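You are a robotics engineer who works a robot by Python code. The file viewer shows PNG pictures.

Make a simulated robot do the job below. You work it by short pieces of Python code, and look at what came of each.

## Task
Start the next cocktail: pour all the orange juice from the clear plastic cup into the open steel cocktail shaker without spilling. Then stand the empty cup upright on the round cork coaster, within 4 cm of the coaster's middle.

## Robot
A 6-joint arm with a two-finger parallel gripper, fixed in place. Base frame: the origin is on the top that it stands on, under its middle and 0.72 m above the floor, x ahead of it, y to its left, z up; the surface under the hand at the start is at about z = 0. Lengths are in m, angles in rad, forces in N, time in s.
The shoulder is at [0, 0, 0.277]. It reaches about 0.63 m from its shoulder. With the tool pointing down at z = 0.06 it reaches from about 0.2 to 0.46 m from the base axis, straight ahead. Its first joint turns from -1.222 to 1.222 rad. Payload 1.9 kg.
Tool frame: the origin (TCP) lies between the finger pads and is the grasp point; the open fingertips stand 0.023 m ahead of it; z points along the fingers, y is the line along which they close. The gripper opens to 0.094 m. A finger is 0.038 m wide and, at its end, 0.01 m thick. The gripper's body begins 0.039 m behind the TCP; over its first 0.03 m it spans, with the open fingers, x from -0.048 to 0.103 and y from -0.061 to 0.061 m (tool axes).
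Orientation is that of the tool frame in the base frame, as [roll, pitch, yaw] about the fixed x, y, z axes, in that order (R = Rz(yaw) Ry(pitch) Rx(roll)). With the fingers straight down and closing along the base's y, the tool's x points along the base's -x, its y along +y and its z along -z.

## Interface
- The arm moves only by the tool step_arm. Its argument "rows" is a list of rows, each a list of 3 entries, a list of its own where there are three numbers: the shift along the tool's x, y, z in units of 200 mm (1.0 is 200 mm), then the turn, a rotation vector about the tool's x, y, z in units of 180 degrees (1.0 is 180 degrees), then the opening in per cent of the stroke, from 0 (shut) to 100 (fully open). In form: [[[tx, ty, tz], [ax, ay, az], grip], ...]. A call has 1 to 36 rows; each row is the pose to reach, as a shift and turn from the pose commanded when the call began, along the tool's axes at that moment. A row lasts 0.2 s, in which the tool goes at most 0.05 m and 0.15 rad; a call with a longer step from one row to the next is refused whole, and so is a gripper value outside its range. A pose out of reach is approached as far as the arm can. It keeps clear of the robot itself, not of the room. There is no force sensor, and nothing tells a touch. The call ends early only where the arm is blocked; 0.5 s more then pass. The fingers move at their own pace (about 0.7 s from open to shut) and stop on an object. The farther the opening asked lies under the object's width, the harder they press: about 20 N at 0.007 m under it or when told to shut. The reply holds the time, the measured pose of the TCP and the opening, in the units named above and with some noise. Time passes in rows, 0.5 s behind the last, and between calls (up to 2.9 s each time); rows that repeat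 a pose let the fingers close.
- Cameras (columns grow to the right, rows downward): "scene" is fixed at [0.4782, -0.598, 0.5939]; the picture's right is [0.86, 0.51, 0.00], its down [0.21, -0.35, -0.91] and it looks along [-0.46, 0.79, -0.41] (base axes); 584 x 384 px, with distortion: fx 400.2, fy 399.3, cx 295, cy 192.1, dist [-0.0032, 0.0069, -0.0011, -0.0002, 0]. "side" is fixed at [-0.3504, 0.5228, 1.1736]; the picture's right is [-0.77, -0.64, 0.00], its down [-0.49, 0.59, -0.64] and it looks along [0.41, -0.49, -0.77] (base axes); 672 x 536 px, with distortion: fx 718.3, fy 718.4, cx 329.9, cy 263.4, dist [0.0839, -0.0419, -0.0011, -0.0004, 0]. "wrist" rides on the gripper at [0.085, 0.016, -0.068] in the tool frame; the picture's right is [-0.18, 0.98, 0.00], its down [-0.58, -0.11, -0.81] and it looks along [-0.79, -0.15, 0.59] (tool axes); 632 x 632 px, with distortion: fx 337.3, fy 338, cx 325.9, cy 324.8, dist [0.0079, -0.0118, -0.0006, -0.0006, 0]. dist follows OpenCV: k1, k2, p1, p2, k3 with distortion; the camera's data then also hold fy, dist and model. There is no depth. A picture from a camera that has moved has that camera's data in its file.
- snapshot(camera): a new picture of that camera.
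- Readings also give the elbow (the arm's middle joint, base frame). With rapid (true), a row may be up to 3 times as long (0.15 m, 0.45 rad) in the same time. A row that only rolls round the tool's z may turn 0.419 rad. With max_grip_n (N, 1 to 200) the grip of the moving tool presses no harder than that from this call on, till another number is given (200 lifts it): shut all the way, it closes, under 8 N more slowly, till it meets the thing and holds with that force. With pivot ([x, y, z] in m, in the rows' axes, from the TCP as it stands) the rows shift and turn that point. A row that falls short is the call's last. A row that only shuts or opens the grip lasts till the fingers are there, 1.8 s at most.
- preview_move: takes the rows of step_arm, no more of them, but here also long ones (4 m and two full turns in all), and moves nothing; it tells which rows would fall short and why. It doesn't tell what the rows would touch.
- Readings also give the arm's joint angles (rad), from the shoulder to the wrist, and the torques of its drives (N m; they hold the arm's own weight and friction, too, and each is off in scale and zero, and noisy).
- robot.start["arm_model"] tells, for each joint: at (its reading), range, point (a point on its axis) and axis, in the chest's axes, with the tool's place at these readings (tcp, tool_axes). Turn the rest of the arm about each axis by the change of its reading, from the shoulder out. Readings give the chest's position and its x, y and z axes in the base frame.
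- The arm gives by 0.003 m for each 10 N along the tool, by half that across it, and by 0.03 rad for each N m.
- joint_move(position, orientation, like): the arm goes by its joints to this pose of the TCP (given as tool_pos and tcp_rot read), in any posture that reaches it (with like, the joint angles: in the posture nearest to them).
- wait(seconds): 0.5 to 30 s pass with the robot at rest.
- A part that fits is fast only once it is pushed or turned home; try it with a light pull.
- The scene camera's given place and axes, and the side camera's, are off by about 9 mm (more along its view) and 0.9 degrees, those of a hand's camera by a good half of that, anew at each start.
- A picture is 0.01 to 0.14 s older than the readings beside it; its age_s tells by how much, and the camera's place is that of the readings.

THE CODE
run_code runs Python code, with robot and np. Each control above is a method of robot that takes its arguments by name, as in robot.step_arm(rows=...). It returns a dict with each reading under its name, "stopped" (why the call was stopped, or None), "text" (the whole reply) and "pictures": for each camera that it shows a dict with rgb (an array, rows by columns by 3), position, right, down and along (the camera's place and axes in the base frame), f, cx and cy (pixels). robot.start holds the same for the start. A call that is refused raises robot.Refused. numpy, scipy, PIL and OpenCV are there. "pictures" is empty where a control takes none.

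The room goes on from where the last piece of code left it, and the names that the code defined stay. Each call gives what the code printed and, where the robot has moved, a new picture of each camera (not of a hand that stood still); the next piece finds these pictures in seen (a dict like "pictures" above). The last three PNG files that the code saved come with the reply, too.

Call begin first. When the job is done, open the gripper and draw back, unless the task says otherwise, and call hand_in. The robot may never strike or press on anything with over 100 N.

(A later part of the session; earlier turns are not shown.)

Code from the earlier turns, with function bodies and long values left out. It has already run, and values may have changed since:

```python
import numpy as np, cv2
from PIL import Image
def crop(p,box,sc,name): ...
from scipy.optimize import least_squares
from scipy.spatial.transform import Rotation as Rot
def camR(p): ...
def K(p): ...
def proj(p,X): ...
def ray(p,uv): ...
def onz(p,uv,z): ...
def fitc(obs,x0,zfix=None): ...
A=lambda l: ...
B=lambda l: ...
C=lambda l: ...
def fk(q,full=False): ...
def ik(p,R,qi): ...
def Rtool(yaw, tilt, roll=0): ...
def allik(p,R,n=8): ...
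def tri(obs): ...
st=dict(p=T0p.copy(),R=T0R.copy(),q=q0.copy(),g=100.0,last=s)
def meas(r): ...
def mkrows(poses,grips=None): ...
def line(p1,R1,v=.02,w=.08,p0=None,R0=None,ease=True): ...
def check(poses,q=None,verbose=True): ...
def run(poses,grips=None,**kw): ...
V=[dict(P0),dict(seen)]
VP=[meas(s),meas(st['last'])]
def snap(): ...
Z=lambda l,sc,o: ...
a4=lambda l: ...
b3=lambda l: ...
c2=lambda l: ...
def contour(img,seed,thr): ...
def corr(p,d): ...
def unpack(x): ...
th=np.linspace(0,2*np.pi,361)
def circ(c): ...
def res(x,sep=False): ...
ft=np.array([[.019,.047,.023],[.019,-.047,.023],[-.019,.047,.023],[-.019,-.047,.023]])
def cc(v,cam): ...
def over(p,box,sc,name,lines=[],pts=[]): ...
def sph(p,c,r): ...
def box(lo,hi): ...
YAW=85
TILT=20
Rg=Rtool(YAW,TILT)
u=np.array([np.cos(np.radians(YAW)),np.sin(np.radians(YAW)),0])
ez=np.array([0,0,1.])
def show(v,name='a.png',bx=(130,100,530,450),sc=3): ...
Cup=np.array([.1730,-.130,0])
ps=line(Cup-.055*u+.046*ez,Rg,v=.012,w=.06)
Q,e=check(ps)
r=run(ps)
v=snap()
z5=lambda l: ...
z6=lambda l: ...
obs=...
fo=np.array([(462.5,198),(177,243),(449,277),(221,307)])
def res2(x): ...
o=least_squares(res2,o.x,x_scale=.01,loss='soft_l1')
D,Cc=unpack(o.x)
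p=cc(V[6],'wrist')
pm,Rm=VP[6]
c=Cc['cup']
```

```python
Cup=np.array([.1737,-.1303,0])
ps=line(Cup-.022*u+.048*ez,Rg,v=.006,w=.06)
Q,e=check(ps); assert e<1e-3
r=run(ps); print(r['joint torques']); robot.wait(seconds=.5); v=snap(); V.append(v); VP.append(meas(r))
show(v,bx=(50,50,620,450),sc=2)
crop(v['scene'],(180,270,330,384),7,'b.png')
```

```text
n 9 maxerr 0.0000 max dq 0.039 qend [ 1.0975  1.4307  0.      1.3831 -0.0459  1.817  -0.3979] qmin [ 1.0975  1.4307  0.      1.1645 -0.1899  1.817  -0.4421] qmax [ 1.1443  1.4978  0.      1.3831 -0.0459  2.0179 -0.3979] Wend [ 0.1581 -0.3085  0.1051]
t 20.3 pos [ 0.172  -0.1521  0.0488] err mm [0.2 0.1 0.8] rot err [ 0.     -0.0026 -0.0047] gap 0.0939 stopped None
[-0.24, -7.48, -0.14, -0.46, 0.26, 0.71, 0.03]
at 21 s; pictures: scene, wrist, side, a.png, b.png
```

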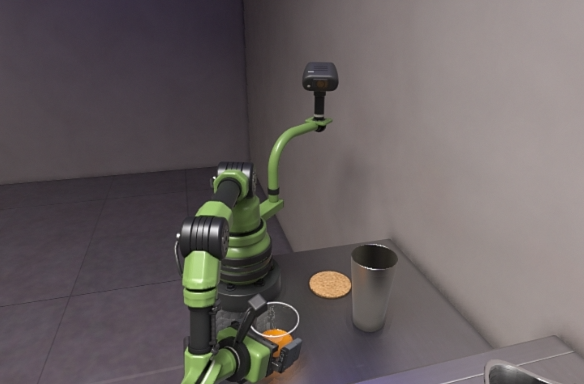

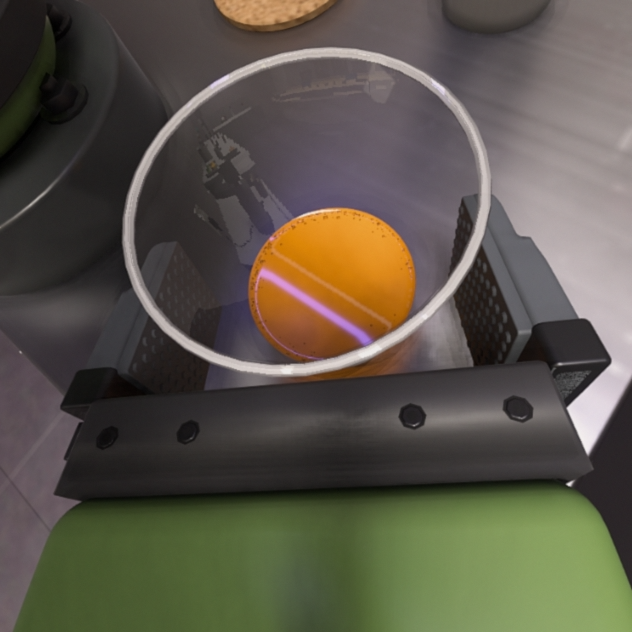

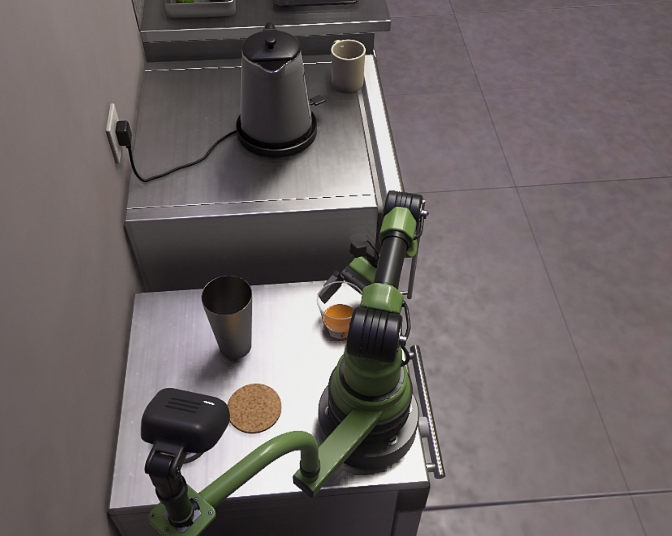

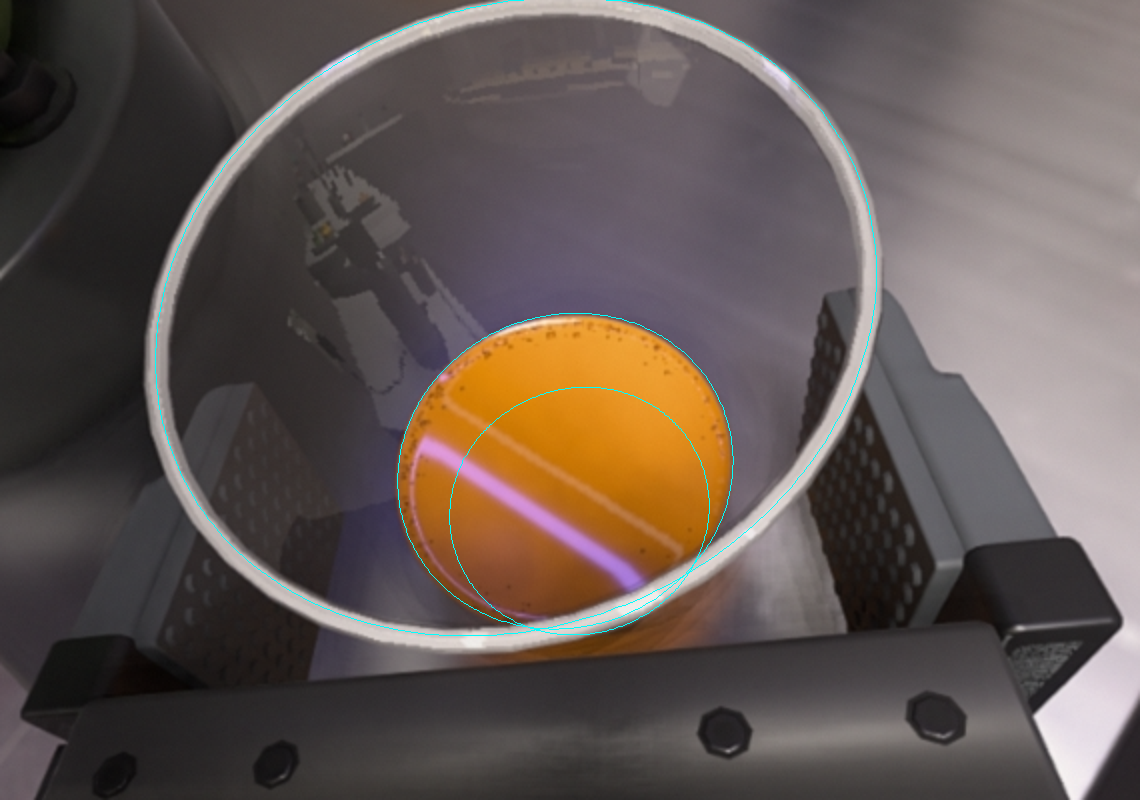

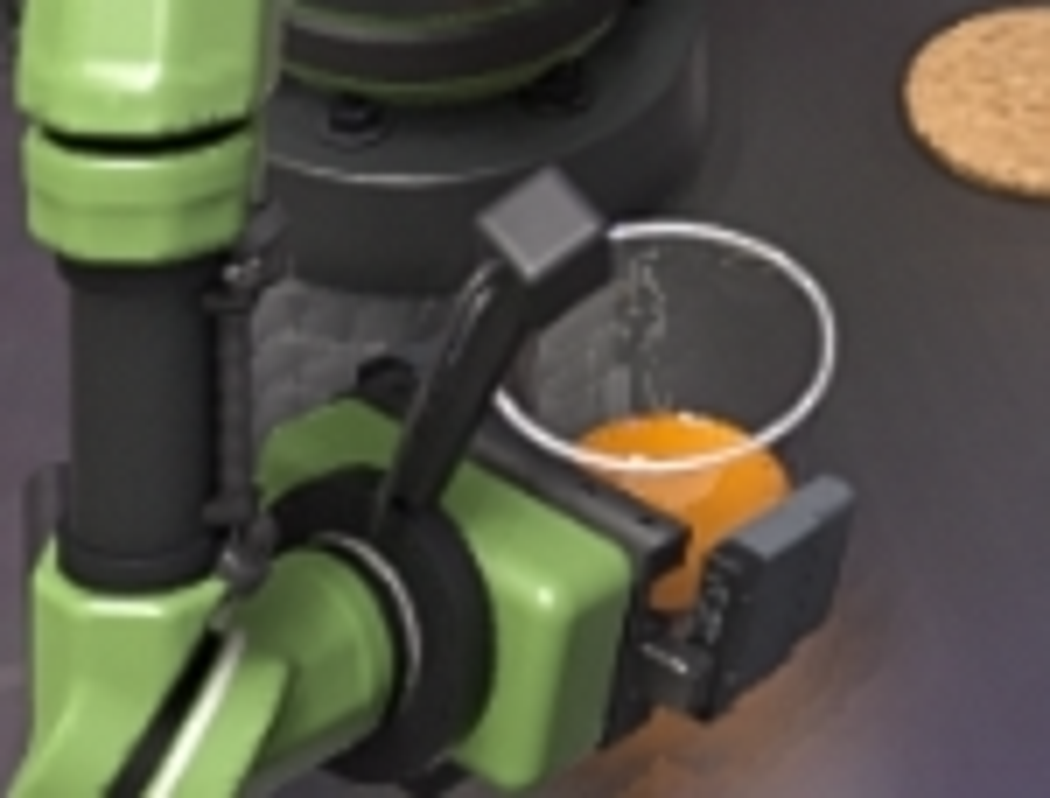

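```python
hold=lambda n:[(st['p'].copy(),st['R'].copy())]*n
r=run(hold(10),[0.]*10,max_grip_n=6); print(r['text']); robot.wait(seconds=.5); v=snap(); V.append(v); VP.append(meas(r))
show(v,bx=(50,20,620,450),sc=2)
```

```text
t 23.7 pos [ 0.172  -0.1521  0.049 ] err mm [0.2 0.1 1. ] rot err [ 0.003  -0.0029 -0.0037] gap 0.0787 stopped None
time: 23.7
tool_pos: [0.172, -0.1521, 0.049]
tcp_rot: [3.134, -1.225, 1.487]
finger_gap: 0.0787
joint angles: [1.098, 1.429, 0.0, 1.386, -0.044, 1.819, -0.401]
joint torques: [0.15, -7.02, -0.15, -0.82, 0.2, 0.72, 0.01]
elbow: [0.1196, -0.2316, 0.2829]
joints allow a turn about the tool's z of: [3.316, -2.618]
chest position: [0.0003, -0.0008, 0.277]
chest axes: [[1.0, 0.0, 0.0], [0.0, 1.0, 0.0], [0.0, 0.0, 1.0]]
at 24 s; pictures: scene, wrist, side, a.png
```

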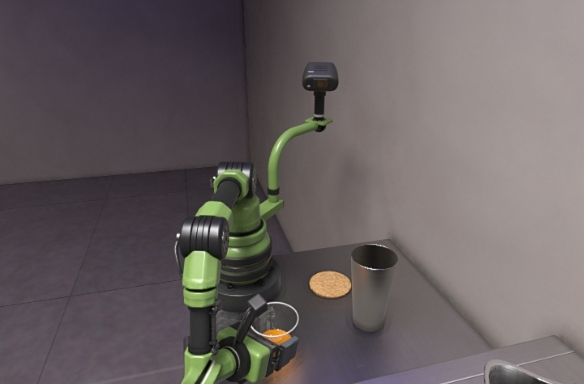

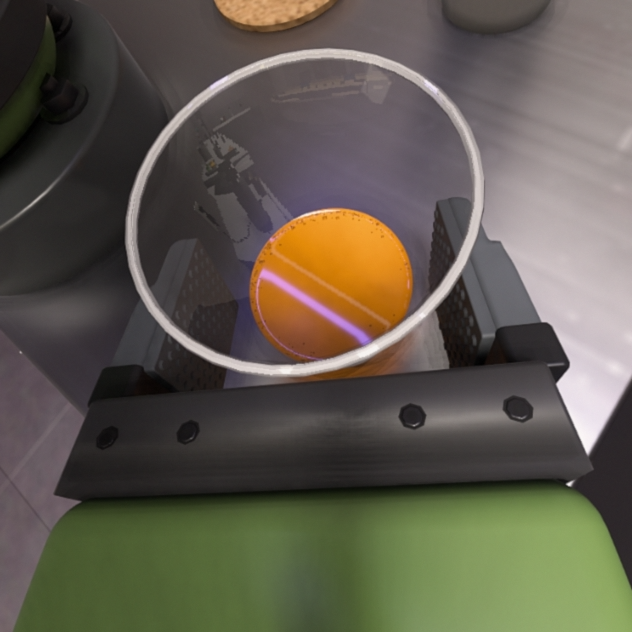

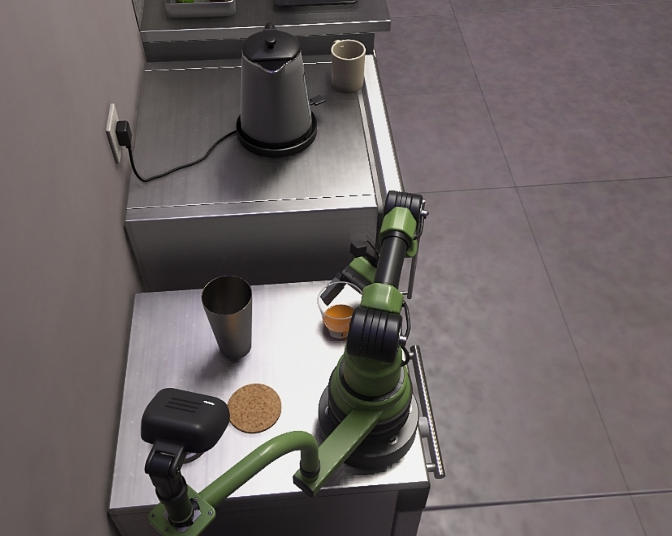

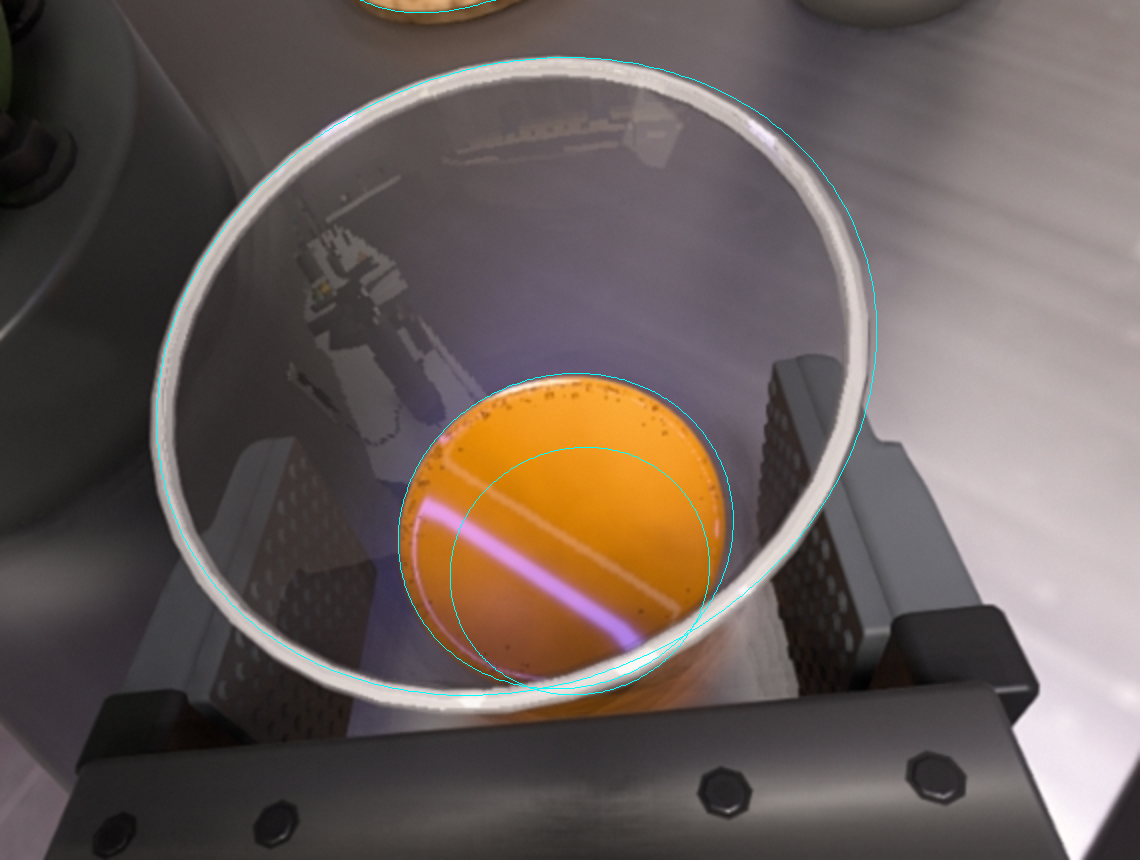

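```python
pg,Rgm=meas(r); pg_cmd=st['p'].copy(); Vg=v
ps=line(st['p']+.03*ez,Rg,v=.006)
r=run(ps); robot.wait(seconds=1); v=snap()
a=Vg['wrist']['rgb'].astype(float); b=v['wrist']['rgb'].astype(float)
Image.fromarray(((a+b)/2).astype(np.uint8)[20:450,50:620]).resize((1140,860)).save('a.png')
```

```text
t 26.6 pos [ 0.1718 -0.1514  0.0774] err mm [ 0.   0.8 -0.6] rot err [ 0.0001 -0.0016 -0.0018] gap 0.0852 stopped None
at 28 s; pictures: scene, wrist, side, a.png
```

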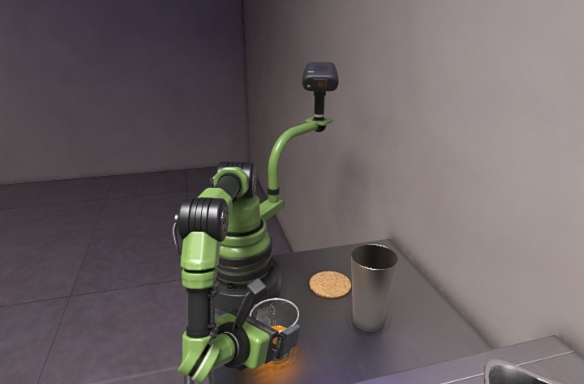

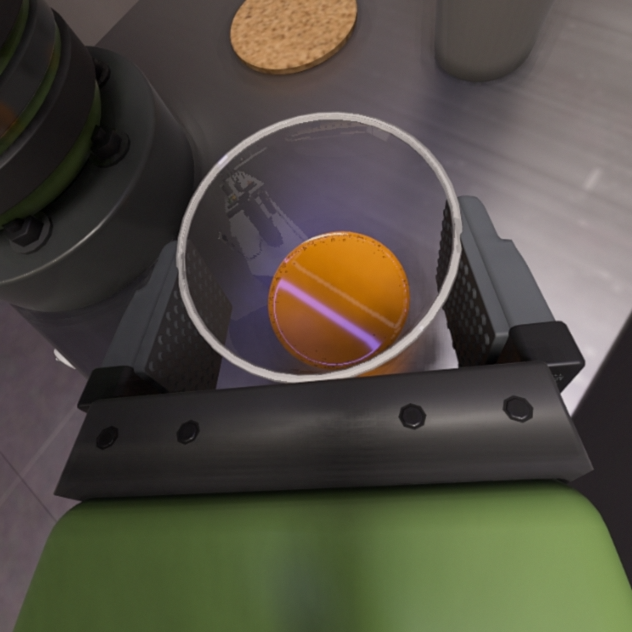

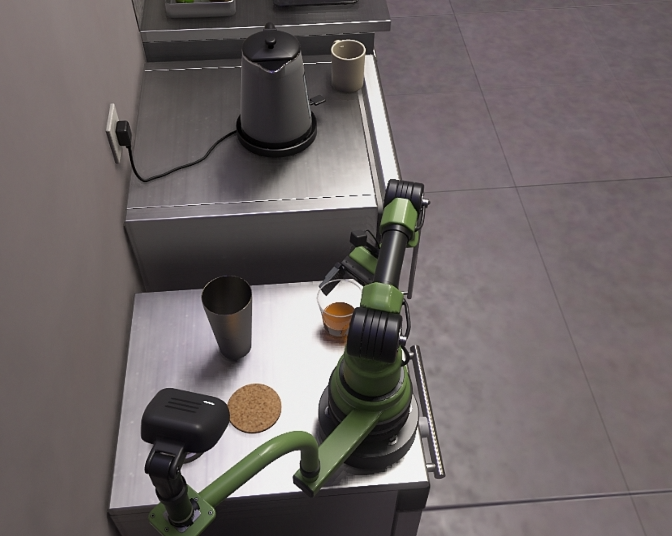

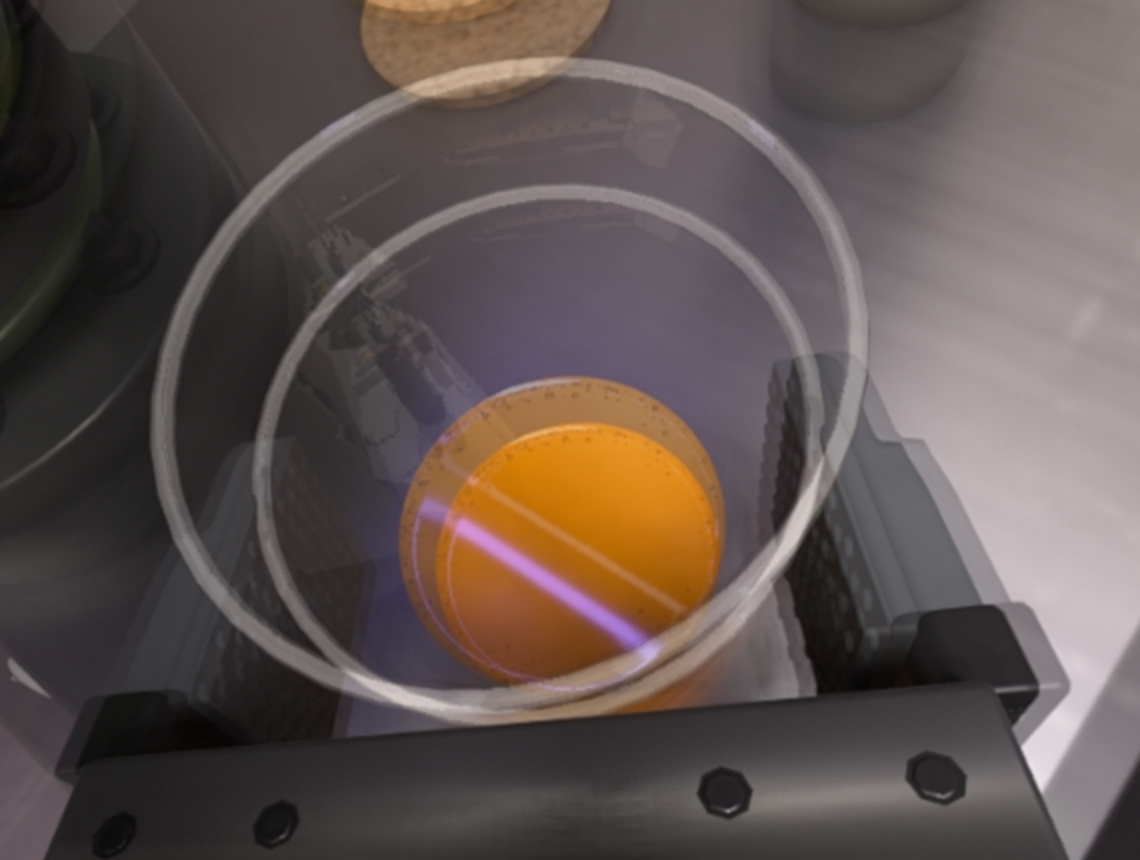

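```python
def rimpts(p,guess,halfw=9):
    # ridge of the white rim near a guessed curve (pixels)
    g=cv2.GaussianBlur(p['rgb'].astype(np.float32).min(2),(0,0),1.6); out=[]
    from scipy.ndimage import map_coordinates
    for i in range(0,len(guess)-1,6):
        t=guess[(i+1)]-guess[i-1 if i else -2]; t/=np.linalg.norm(t); n=np.array([t[1],-t[0]])
        ss=np.arange(-halfw,halfw+.01,.25); P=guess[i]+ss[:,None]*n
        if P.min()<1 or P.max()>630: continue
        val=map_coordinates(g,[P[:,1],P[:,0]],order=1); k=val.argmax()
        if 0<k<len(ss)-1: out.append(P[k])
    return np.array(out)
def ellpix(pts):
    (cx,cy),(a,b),an=cv2.fitEllipse(np.array(pts,np.float32)); an=np.radians(an)
    return np.c_[cx+a/2*np.cos(th)*np.cos(an)-b/2*np.sin(th)*np.sin(an),cy+a/2*np.cos(th)*np.sin(an)+b/2*np.sin(th)*np.cos(an)]
def fitrim(p,pts,pm,Rm,free_tilt=False,x0=None):
    # rim ellipse in the hand's level frame: along, lateral, up, squeeze, pitch, roll
    Fh=Rm@Rg.T@np.c_[u,np.cross(u,ez),ez]
    d=ray(p,pts)@Fh; c0=(p['position']-pm)@Fh
    def f(x):
        Rr=Rot.from_rotvec([x[5],x[4],0]).as_matrix(); dd=d@Rr; cc_=(c0-x[:3])@Rr
        P=cc_+dd*(-cc_[2]/dd[:,2])[:,None]
        return np.r_[(np.hypot(P[:,0]/.0449,P[:,1]/(.0449-x[3]/2))-1)*.045/.0003,x[4:]/(.1 if free_tilt else 1e-4)]
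    o=least_squares(f,[.022,0,.03,0,0,0] if x0 is None else x0,loss='soft_l1',x_scale=.01); return o.x,np.std(o.fun)*.3
for nm,vv,pr,g in (('open',V[7],VP[7],[(320,52),(128,230),(486,190),(290,371),(200,97),(440,90),(190,340),(430,308)]),
   ('shut',V[8],VP[8],[(320,53),(132,230),(479,190),(290,371),(200,100),(435,92),(190,337),(430,305)]),
   ('lift',v,meas(r),[(335,117),(181,262),(457,228),(295,378),(238,150),(420,148),(225,350),(420,330)])):
    p=cc(vv,'wrist'); pts=rimpts(p,ellpix(g)); print(nm,fitrim(p,pts,*pr),fitrim(p,pts,*pr,True))
r=robot.wait(seconds=.5); print(r['text'])
crop(v['scene'],(180,270,330,384),7,'b.png'); crop(v['side'],(290,250,400,360),8,'c.png')
```

```text
open (array([ 0.0214, -0.0004,  0.0353,  0.    , -0.    , -0.    ]), np.float64(0.10608197013722116)) (array([ 0.0218, -0.0009,  0.034 , -0.0017, -0.0221,  0.0059]), np.float64(0.10497087822473859))
shut (array([ 0.0215, -0.0009,  0.0349,  0.002 , -0.    , -0.    ]), np.float64(0.09884504955902322)) (array([ 0.0218, -0.0013,  0.0338,  0.0006, -0.0188,  0.0054]), np.float64(0.09814975037073666))
lift (array([ 0.0232, -0.0005,  0.016 ,  0.0029,  0.    ,  0.    ]), np.float64(0.1501613781238056)) (array([ 0.0231, -0.0006,  0.0166,  0.0033,  0.0103,  0.009 ]), np.float64(0.09445112916257328))
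time: 28.1
tool_pos: [0.1717, -0.1512, 0.0792]
tcp_rot: [3.131, -1.219, 1.488]
finger_gap: 0.0844
joint angles: [1.098, 1.316, 0.0, 1.487, -0.049, 1.829, -0.398]
joint torques: [0.15, -7.17, -0.09, -0.7, 0.23, 0.92, 0.0]
elbow: [0.115, -0.2275, 0.3183]
chest position: [0.0003, -0.0008, 0.277]
chest axes: [[1.0, 0.0, 0.0], [0.0, 1.0, 0.0], [0.0, 0.0, 1.0]]
at 28 s; pictures: scene, wrist, side, b.png, c.png
```

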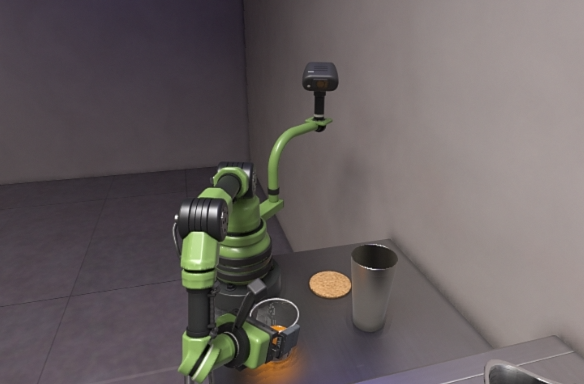

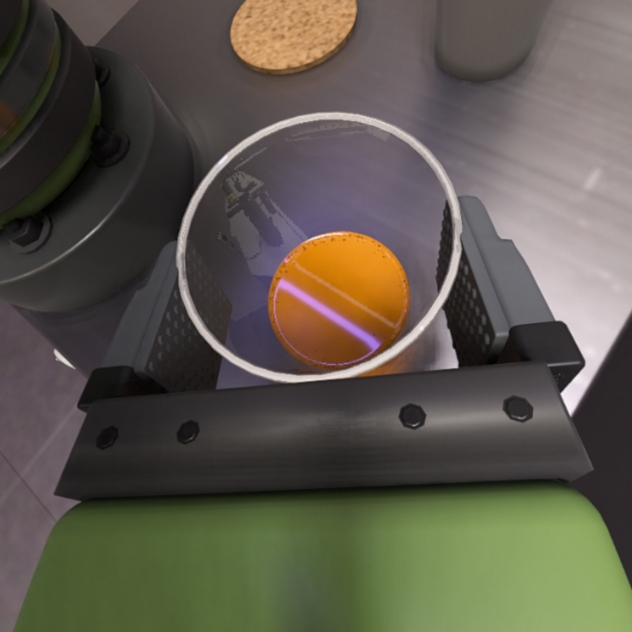

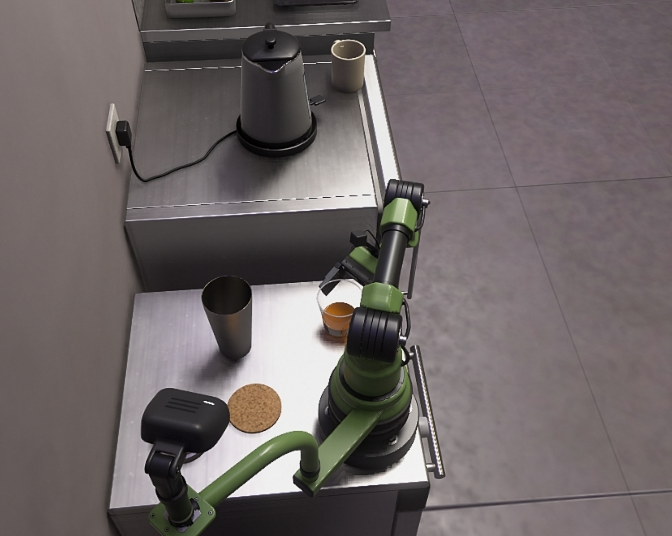

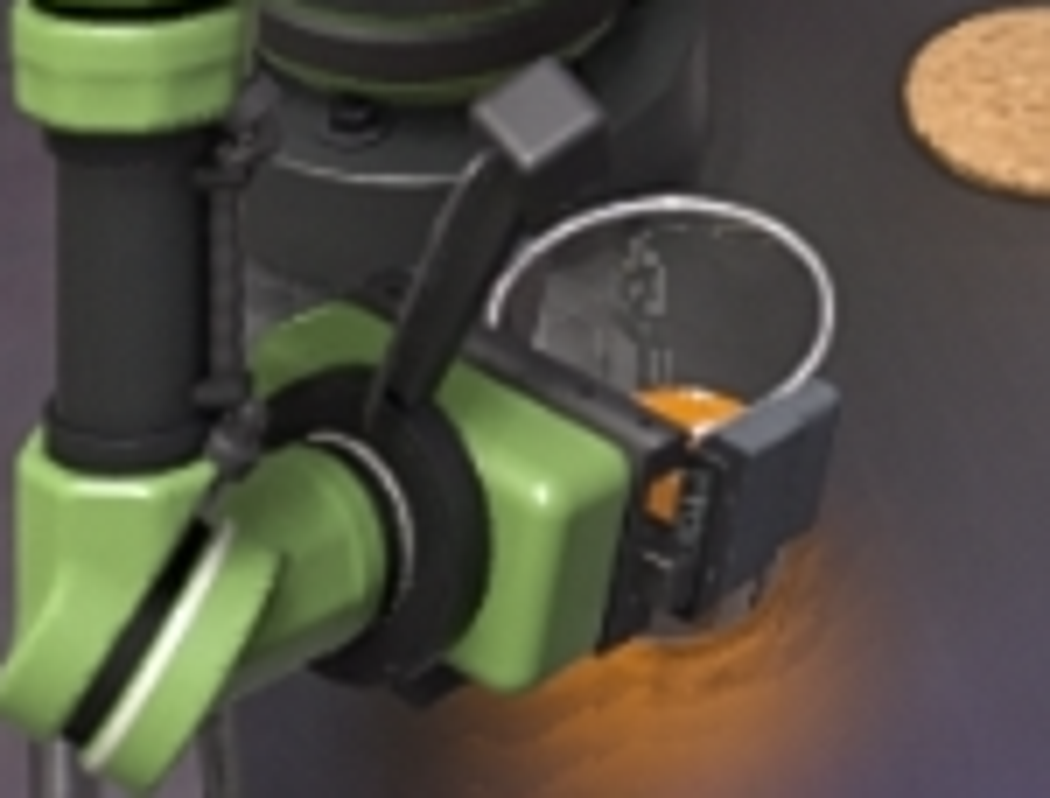

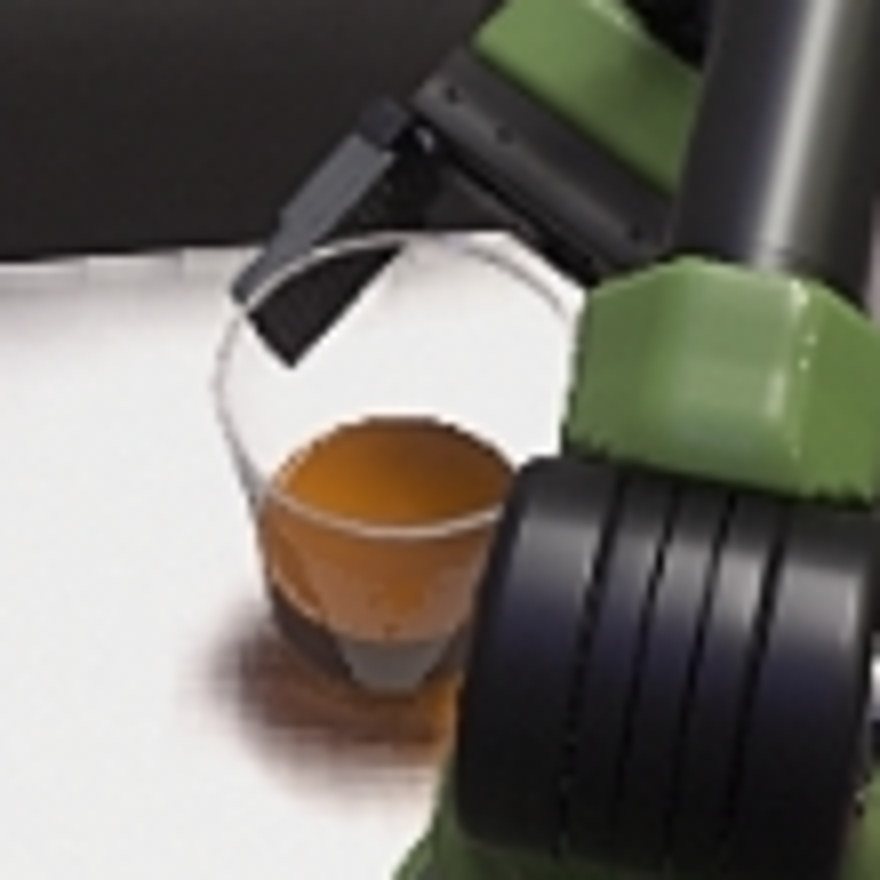

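```python
ps=line(st['p']-.0125*ez,Rg,v=.003)
r=run(ps); 
for k in range(2):
    r=robot.wait(seconds=.5); print(r['tool_pos'],r['finger_gap'])
def state(g=None,free=False,name=None,halfw=14):
    global lastg,vlast
    rr=robot.snapshot(camera='wrist'); p=corr(rr['pictures']['wrist'],D['wrist']); vlast=p
    pm,Rm=meas(rr if 'tool_pos' in rr else st['last'])
    gg=ellpix(g) if g is not None else lastg
    for k in range(2):
        pts=rimpts(p,gg,halfw); gg=ellpix(pts)
    lastg=gg; x,e=fitrim(p,pts,pm,Rm,free)
    print('rim along,lat,up,squeeze (mm)',(x[:4]*1e3).round(1),'tilt',x[4:].round(3),'rms',round(e,2),'rim z %.4f'%(pm[2]+x[2]),'gap',rr.get('finger_gap'),'t',rr.get('time'))
    if name: Image.fromarray(p['rgb']).save(name)
    return x
state([(335,117),(181,262),(457,228),(295,378),(238,150),(420,148),(225,350),(420,330)],name='a.png')
```

```text
t 29.8 pos [ 0.1717 -0.153   0.0665] err mm [-0.1 -0.8  1. ] rot err [ 0.002  -0.0031 -0.0056] gap 0.0842 stopped None
[0.1717, -0.153, 0.0663] 0.0843
[0.1716, -0.1528, 0.0662] 0.0838
rim along,lat,up,squeeze (mm) [22.9 -0.1 18.2  2. ] tilt [0. 0.] rms 0.09 rim z 0.0847 gap None t None
at 31 s; pictures: scene, wrist, side, a.png
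```

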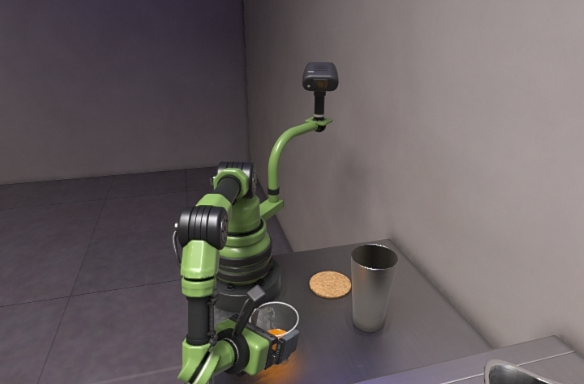

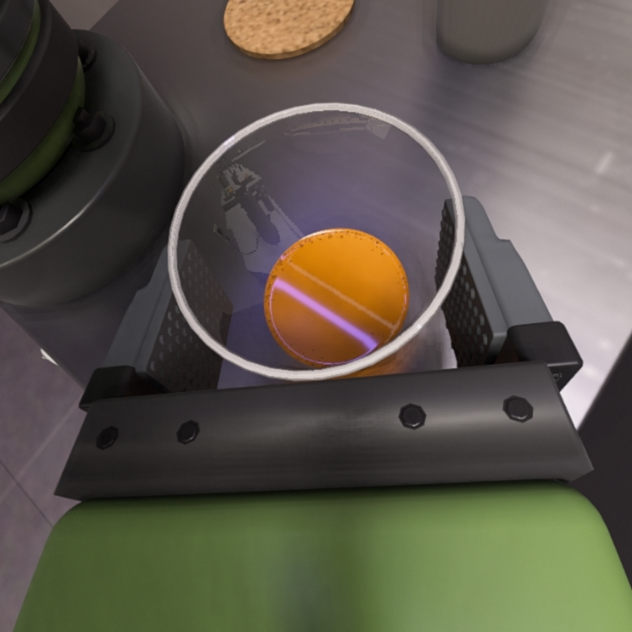

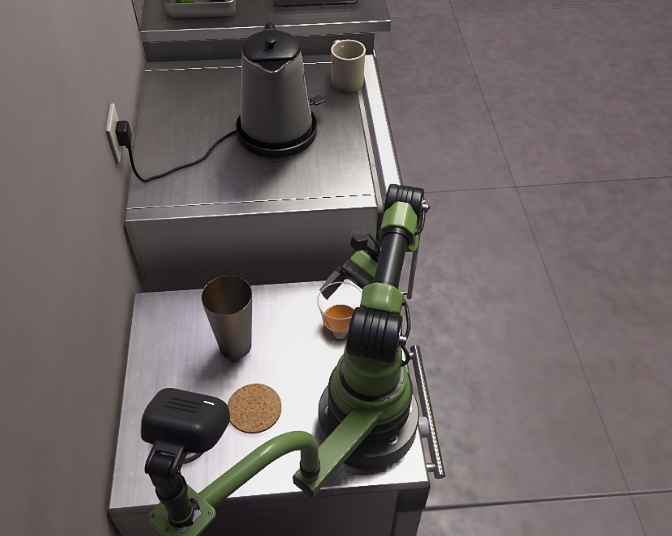

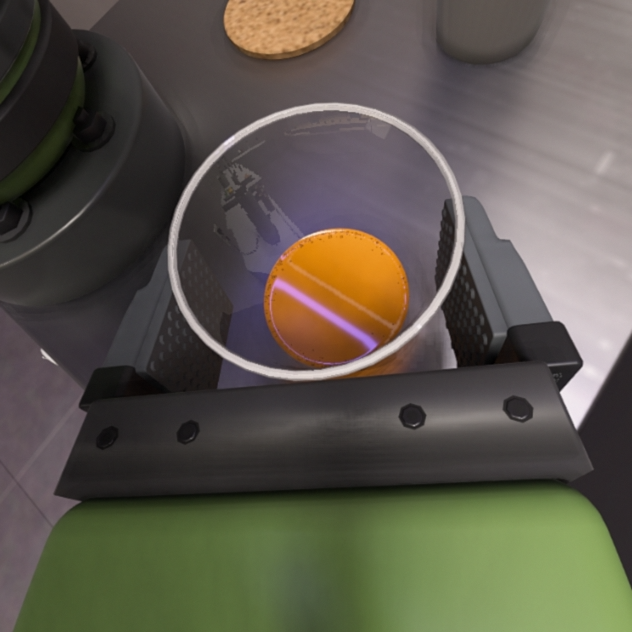

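```python
r=run(hold(5),[100.]*5)
state()
ps=line(pg_cmd-.001*ez,Rg,v=.005)
r=run(ps); robot.wait(seconds=.5)
x=state([(320,52),(128,230),(486,190),(290,371),(200,97),(440,90),(190,340),(430,308)])
```

```text
t 32.2 pos [ 0.1713 -0.1537  0.0663] err mm [-0.5 -1.5  0.8] rot err [-0.0028 -0.0007 -0.001 ] gap 0.0941 stopped None
rim along,lat,up,squeeze (mm) [23.7  0.2 18.7  1.3] tilt [0. 0.] rms 0.09 rim z 0.0850 gap None t None
t 33.8 pos [ 0.1722 -0.1517  0.047 ] err mm [0.4 0.5 0. ] rot err [-0.0028 -0.0007 -0.001 ] gap 0.0941 stopped None
rim along,lat,up,squeeze (mm) [22.2 -0.4 37.8  1.4] tilt [-0. -0.] rms 0.11 rim z 0.0848 gap None t None
at 34 s; pictures: scene, wrist, side
```

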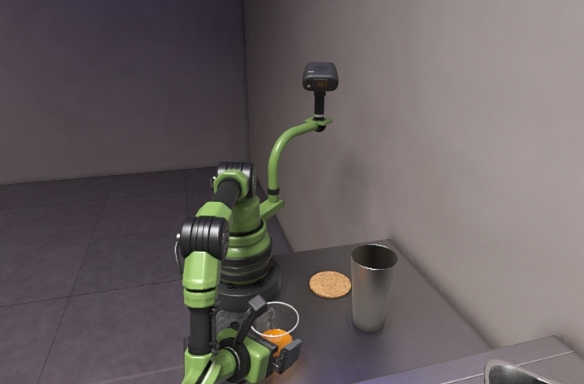

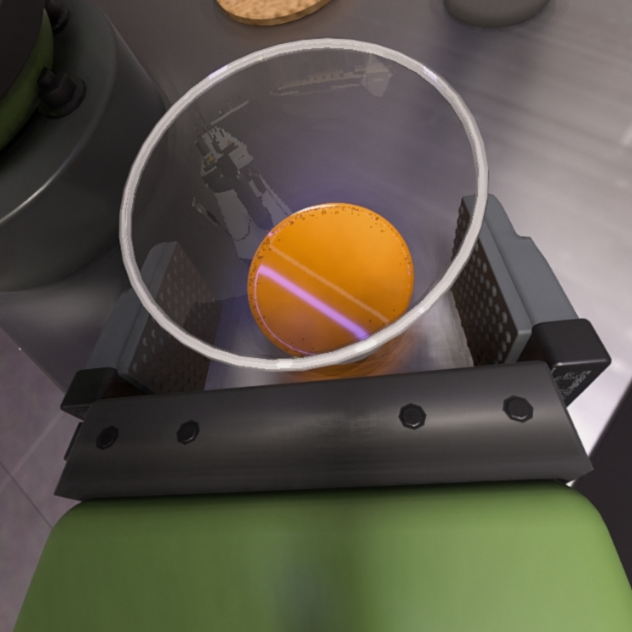

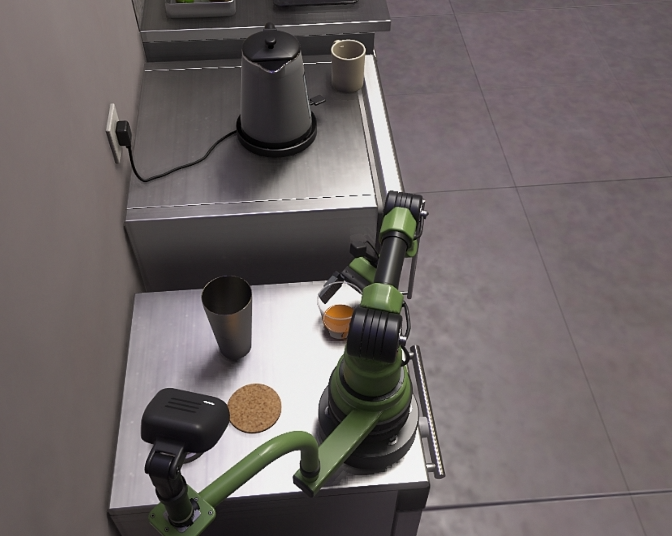

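```python
def fitworld(p,pts,z=None):
    d=ray(p,pts); lat=np.cross(u,ez)
    def f(x):
        zz=x[2] if z is None else z
        P=p['position']+d*((zz-p['position'][2])/d[:,2])[:,None]-[x[0],x[1],0]
        ra=.0449 if z is None else x[2]
        return (np.hypot(P@u/ra,P@lat/x[3])-1)*.045/.0003
    o=least_squares(f,[.174,-.13,.0844 if z is None else .045,.045],loss='soft_l1',x_scale=.01); return (o.x*1e3).round(2),round(np.std(o.fun)*.3,2)
g7=[(320,52),(128,230),(486,190),(290,371),(200,97),(440,90),(190,340),(430,308)]
def both(p,g=g7):
    gg=ellpix(g)
    for k in range(2): pts=rimpts(p,gg,14); gg=ellpix(pts)
    print(fitworld(p,pts),fitworld(p,pts,.0844),np.round(np.r_[cv2.fitEllipse(pts.astype(np.float32))[0],cv2.fitEllipse(pts.astype(np.float32))[1]],1))
both(cc(V[7],'wrist')); both(cc(V[8],'wrist')); both(vlast)
for k in range(3):
    r=robot.wait(seconds=3); st['last']=r; print(r['tool_pos'],r['tcp_rot'],r['finger_gap']); state(); both(vlast)
Image.fromarray(np.dstack([V[7]['wrist']['rgb'][...,1],vlast['rgb'][...,1],vlast['rgb'][...,1]])[0:450,0:632]).resize((1264,900)).save('a.png')
```

```text
(array([ 173.5 , -130.73,   84.09,   44.88]), np.float64(0.09)) (array([ 173.55, -130.99,   44.69,   44.68]), np.float64(0.09)) [306.1 210.6 307.5 368.9]
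(array([ 173.09, -130.77,   84.08,   43.75]), np.float64(0.1)) (array([ 173.14, -131.04,   44.69,   43.55]), np.float64(0.1)) [304.2 211.2 306.  359.7]
(array([ 173.76, -129.35,   84.56,   44.3 ]), np.float64(0.11)) (array([ 173.74, -129.22,   45.  ,   44.4 ]), np.float64(0.11)) [303.2 203.3 309.8 369.9]
[0.1722, -0.1517, 0.0469] [3.139, -1.219, 1.485] 0.0941
rim along,lat,up,squeeze (mm) [22.3 -0.4 37.8  1.3] tilt [-0. -0.] rms 0.12 rim z 0.0847 gap None t None
(array([ 173.75, -129.35,   84.51,   44.34]), np.float64(0.12)) (array([ 173.73, -129.26,   44.97,   44.41]), np.float64(0.12)) [303.2 203.4 309.8 369.9]
[0.1722, -0.1517, 0.0469] [3.139, -1.219, 1.485] 0.0941
rim along,lat,up,squeeze (mm) [22.2 -0.4 37.9  1.4] tilt [-0. -0.] rms 0.11 rim z 0.0848 gap None t None
(array([ 173.76, -129.36,   84.54,   44.29]), np.float64(0.11)) (array([ 173.74, -129.24,   44.99,   44.38]), np.float64(0.11)) [303.2 203.4 309.9 369.8]
[0.1722, -0.1517, 0.0469] [3.139, -1.219, 1.485] 0.0941
rim along,lat,up,squeeze (mm) [22.2 -0.4 37.8  1.3] tilt [-0. -0.] rms 0.12 rim z 0.0847 gap None t None
(array([ 173.75, -129.43,   84.49,   44.35]), np.float64(0.1)) (array([ 173.74, -129.35,   44.96,   44.41]), np.float64(0.1)) [303.2 203.4 309.7 369.9]
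at 43 s; pictures: scene, wrist, side, a.png
```

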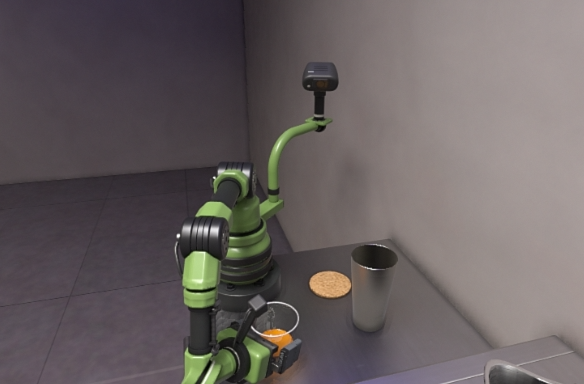

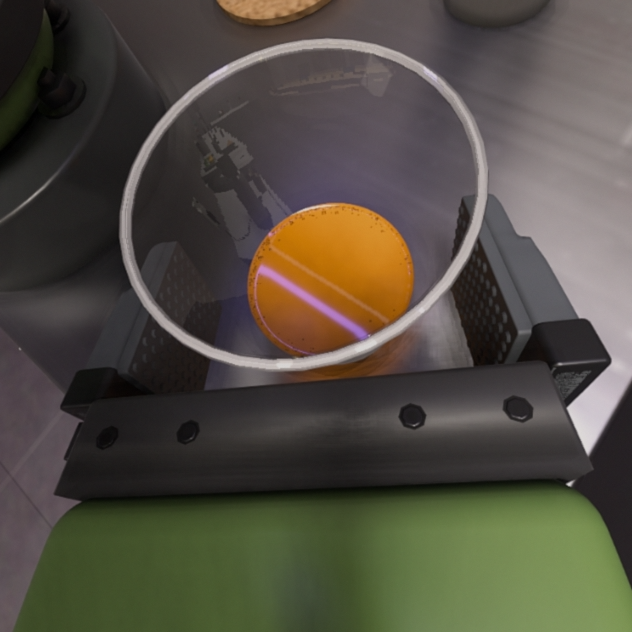

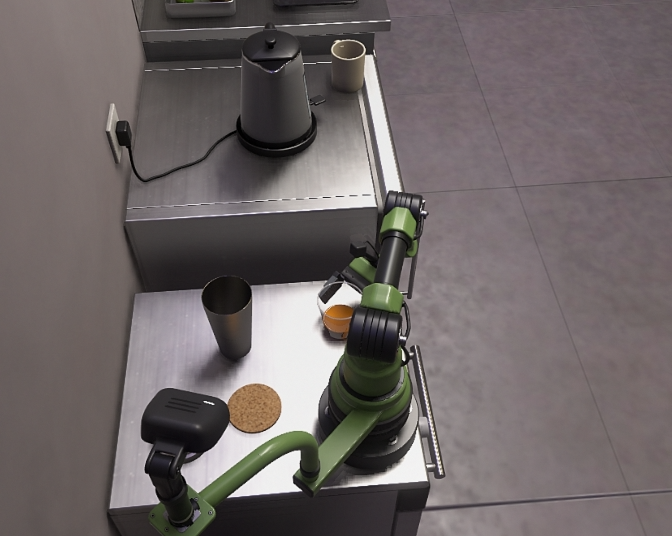

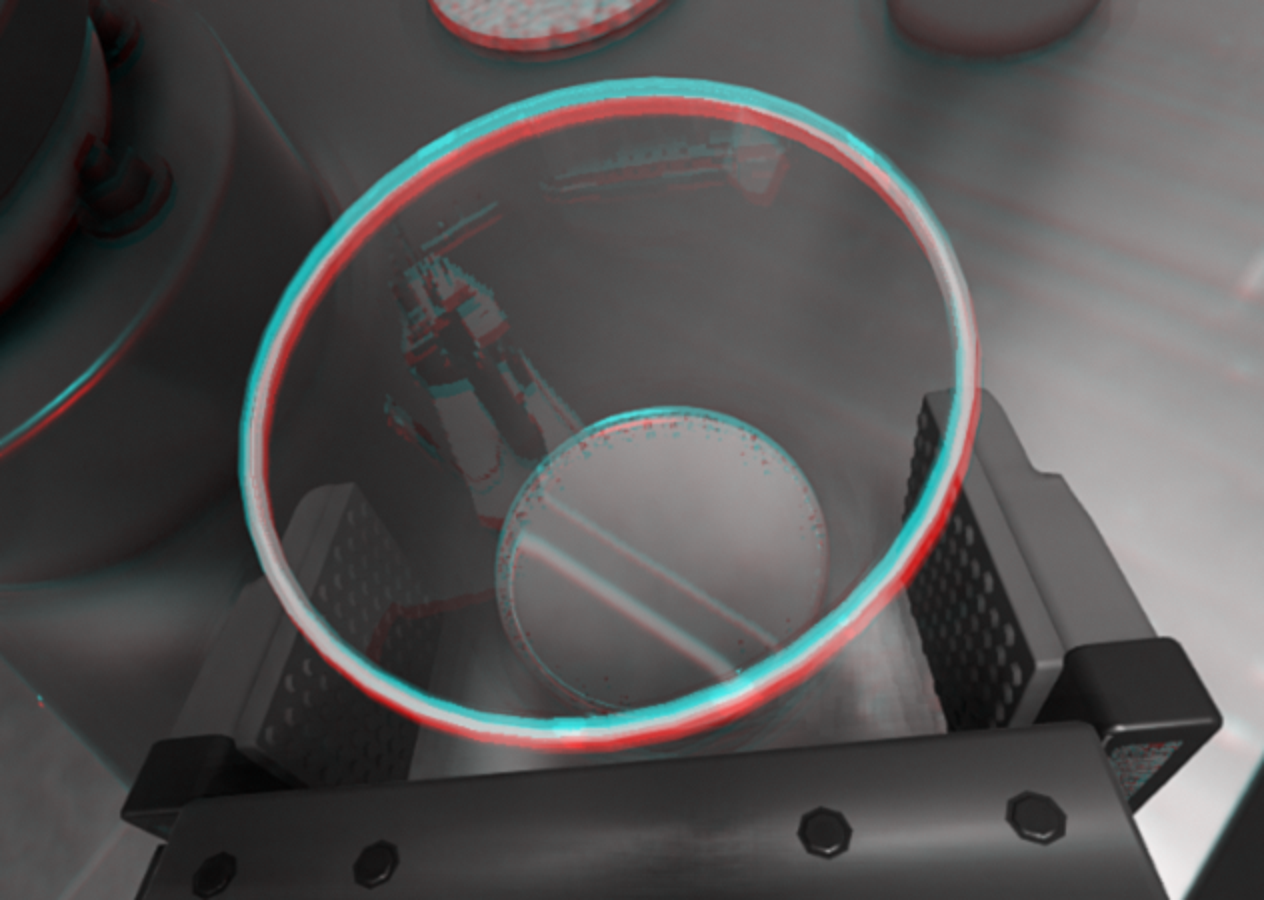

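```python
def gapset(w,n=3,**kw):
    r=run(hold(n),[w/.094*100]*n,**kw); gs=[r['finger_gap']]
    for k in range(2):
        r=robot.wait(seconds=.5); gs.append(r['finger_gap'])
    st['last']=r; print('cmd',w,'gaps',gs); return state()
ps=line(st['p']+.001*u,Rg); run(ps)
for w in (.0855,.082,.0788): gapset(w,max_grip_n=6)
```

```text
t 43.7 pos [ 0.1721 -0.1503  0.047 ] err mm [0.2 0.9 0. ] rot err [-0.0028 -0.0007 -0.001 ] gap 0.0941 stopped None
t 45.5 pos [ 0.1721 -0.1503  0.047 ] err mm [0.2 0.9 0. ] rot err [-0.0028 -0.0007 -0.001 ] gap 0.0862 stopped None
cmd 0.0855 gaps [0.0862, 0.0862, 0.0862]
rim along,lat,up,squeeze (mm) [21.  -1.2 38.2  1.3] tilt [0. 0.] rms 0.1 rim z 0.0852 gap None t None
t 47.9 pos [ 0.1721 -0.1503  0.047 ] err mm [0.2 0.9 0. ] rot err [-0.0048 -0.0005  0.001 ] gap 0.083 stopped None
cmd 0.082 gaps [0.083, 0.0859, 0.0829]
rim along,lat,up,squeeze (mm) [20.8 -1.2 38.5  1.5] tilt [-0. -0.] rms 0.11 rim z 0.0855 gap None t None
t 50.5 pos [ 0.1721 -0.1504  0.0471] err mm [0.2 0.8 0.1] rot err [-0.0057  0.0003  0.0029] gap 0.0794 stopped None
cmd 0.0788 gaps [0.0794, 0.0794, 0.0794]
rim along,lat,up,squeeze (mm) [21.1 -0.9 38.1  2.2] tilt [0. 0.] rms 0.1 rim z 0.0852 gap None t None
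at 52 s; pictures: scene, wrist, side
```

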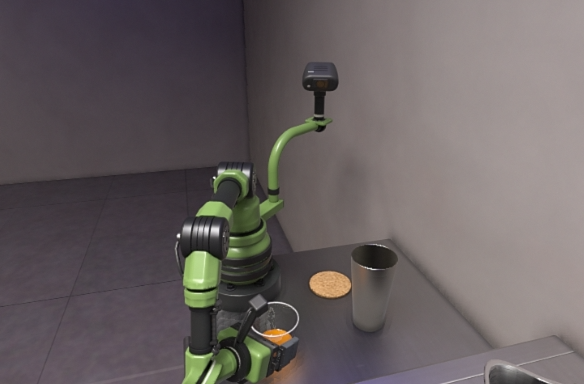

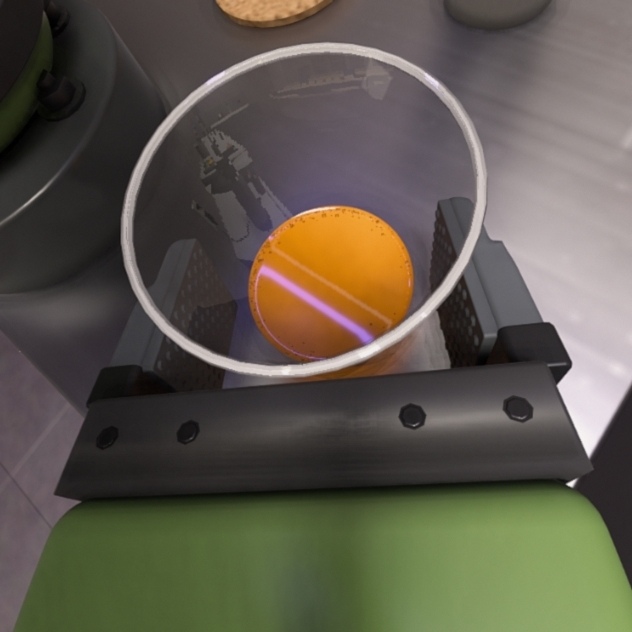

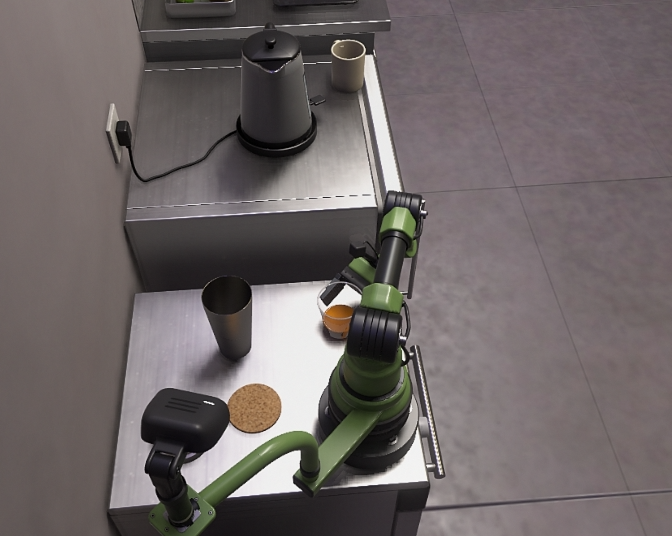

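```python
for k in range(2):
    r=run(line(st['p']+.004*ez,Rg,v=.002)); state()
    r=robot.wait(seconds=.5); st['last']=r; print(r['tool_pos'],r['finger_gap']); state()
```

```text
t 52.8 pos [ 0.1722 -0.1506  0.051 ] err mm [ 0.3  0.6 -0. ] rot err [-0.0036  0.0012  0.0019] gap 0.0799 stopped None
rim along,lat,up,squeeze (mm) [21.4  0.7 34.6  1.9] tilt [-0. -0.] rms 0.1 rim z 0.0856 gap None t None
[0.1722, -0.1507, 0.0509] 0.0794
rim along,lat,up,squeeze (mm) [21.5  0.7 34.5  1.8] tilt [-0. -0.] rms 0.1 rim z 0.0854 gap None t None
t 54.4 pos [ 0.1725 -0.1515  0.0548] err mm [ 0.6 -0.3 -0.2] rot err [-0.0037  0.0005  0.002 ] gap 0.0799 stopped None
rim along,lat,up,squeeze (mm) [22.1 -1.2 36.1  1.8] tilt [-0. -0.] rms 0.1 rim z 0.0909 gap None t None
[0.1724, -0.1514, 0.0548] 0.0799
rim along,lat,up,squeeze (mm) [22.  -1.1 36.2  1.8] tilt [-0. -0.] rms 0.11 rim z 0.0910 gap None t None
at 55 s; pictures: scene, wrist, side
```

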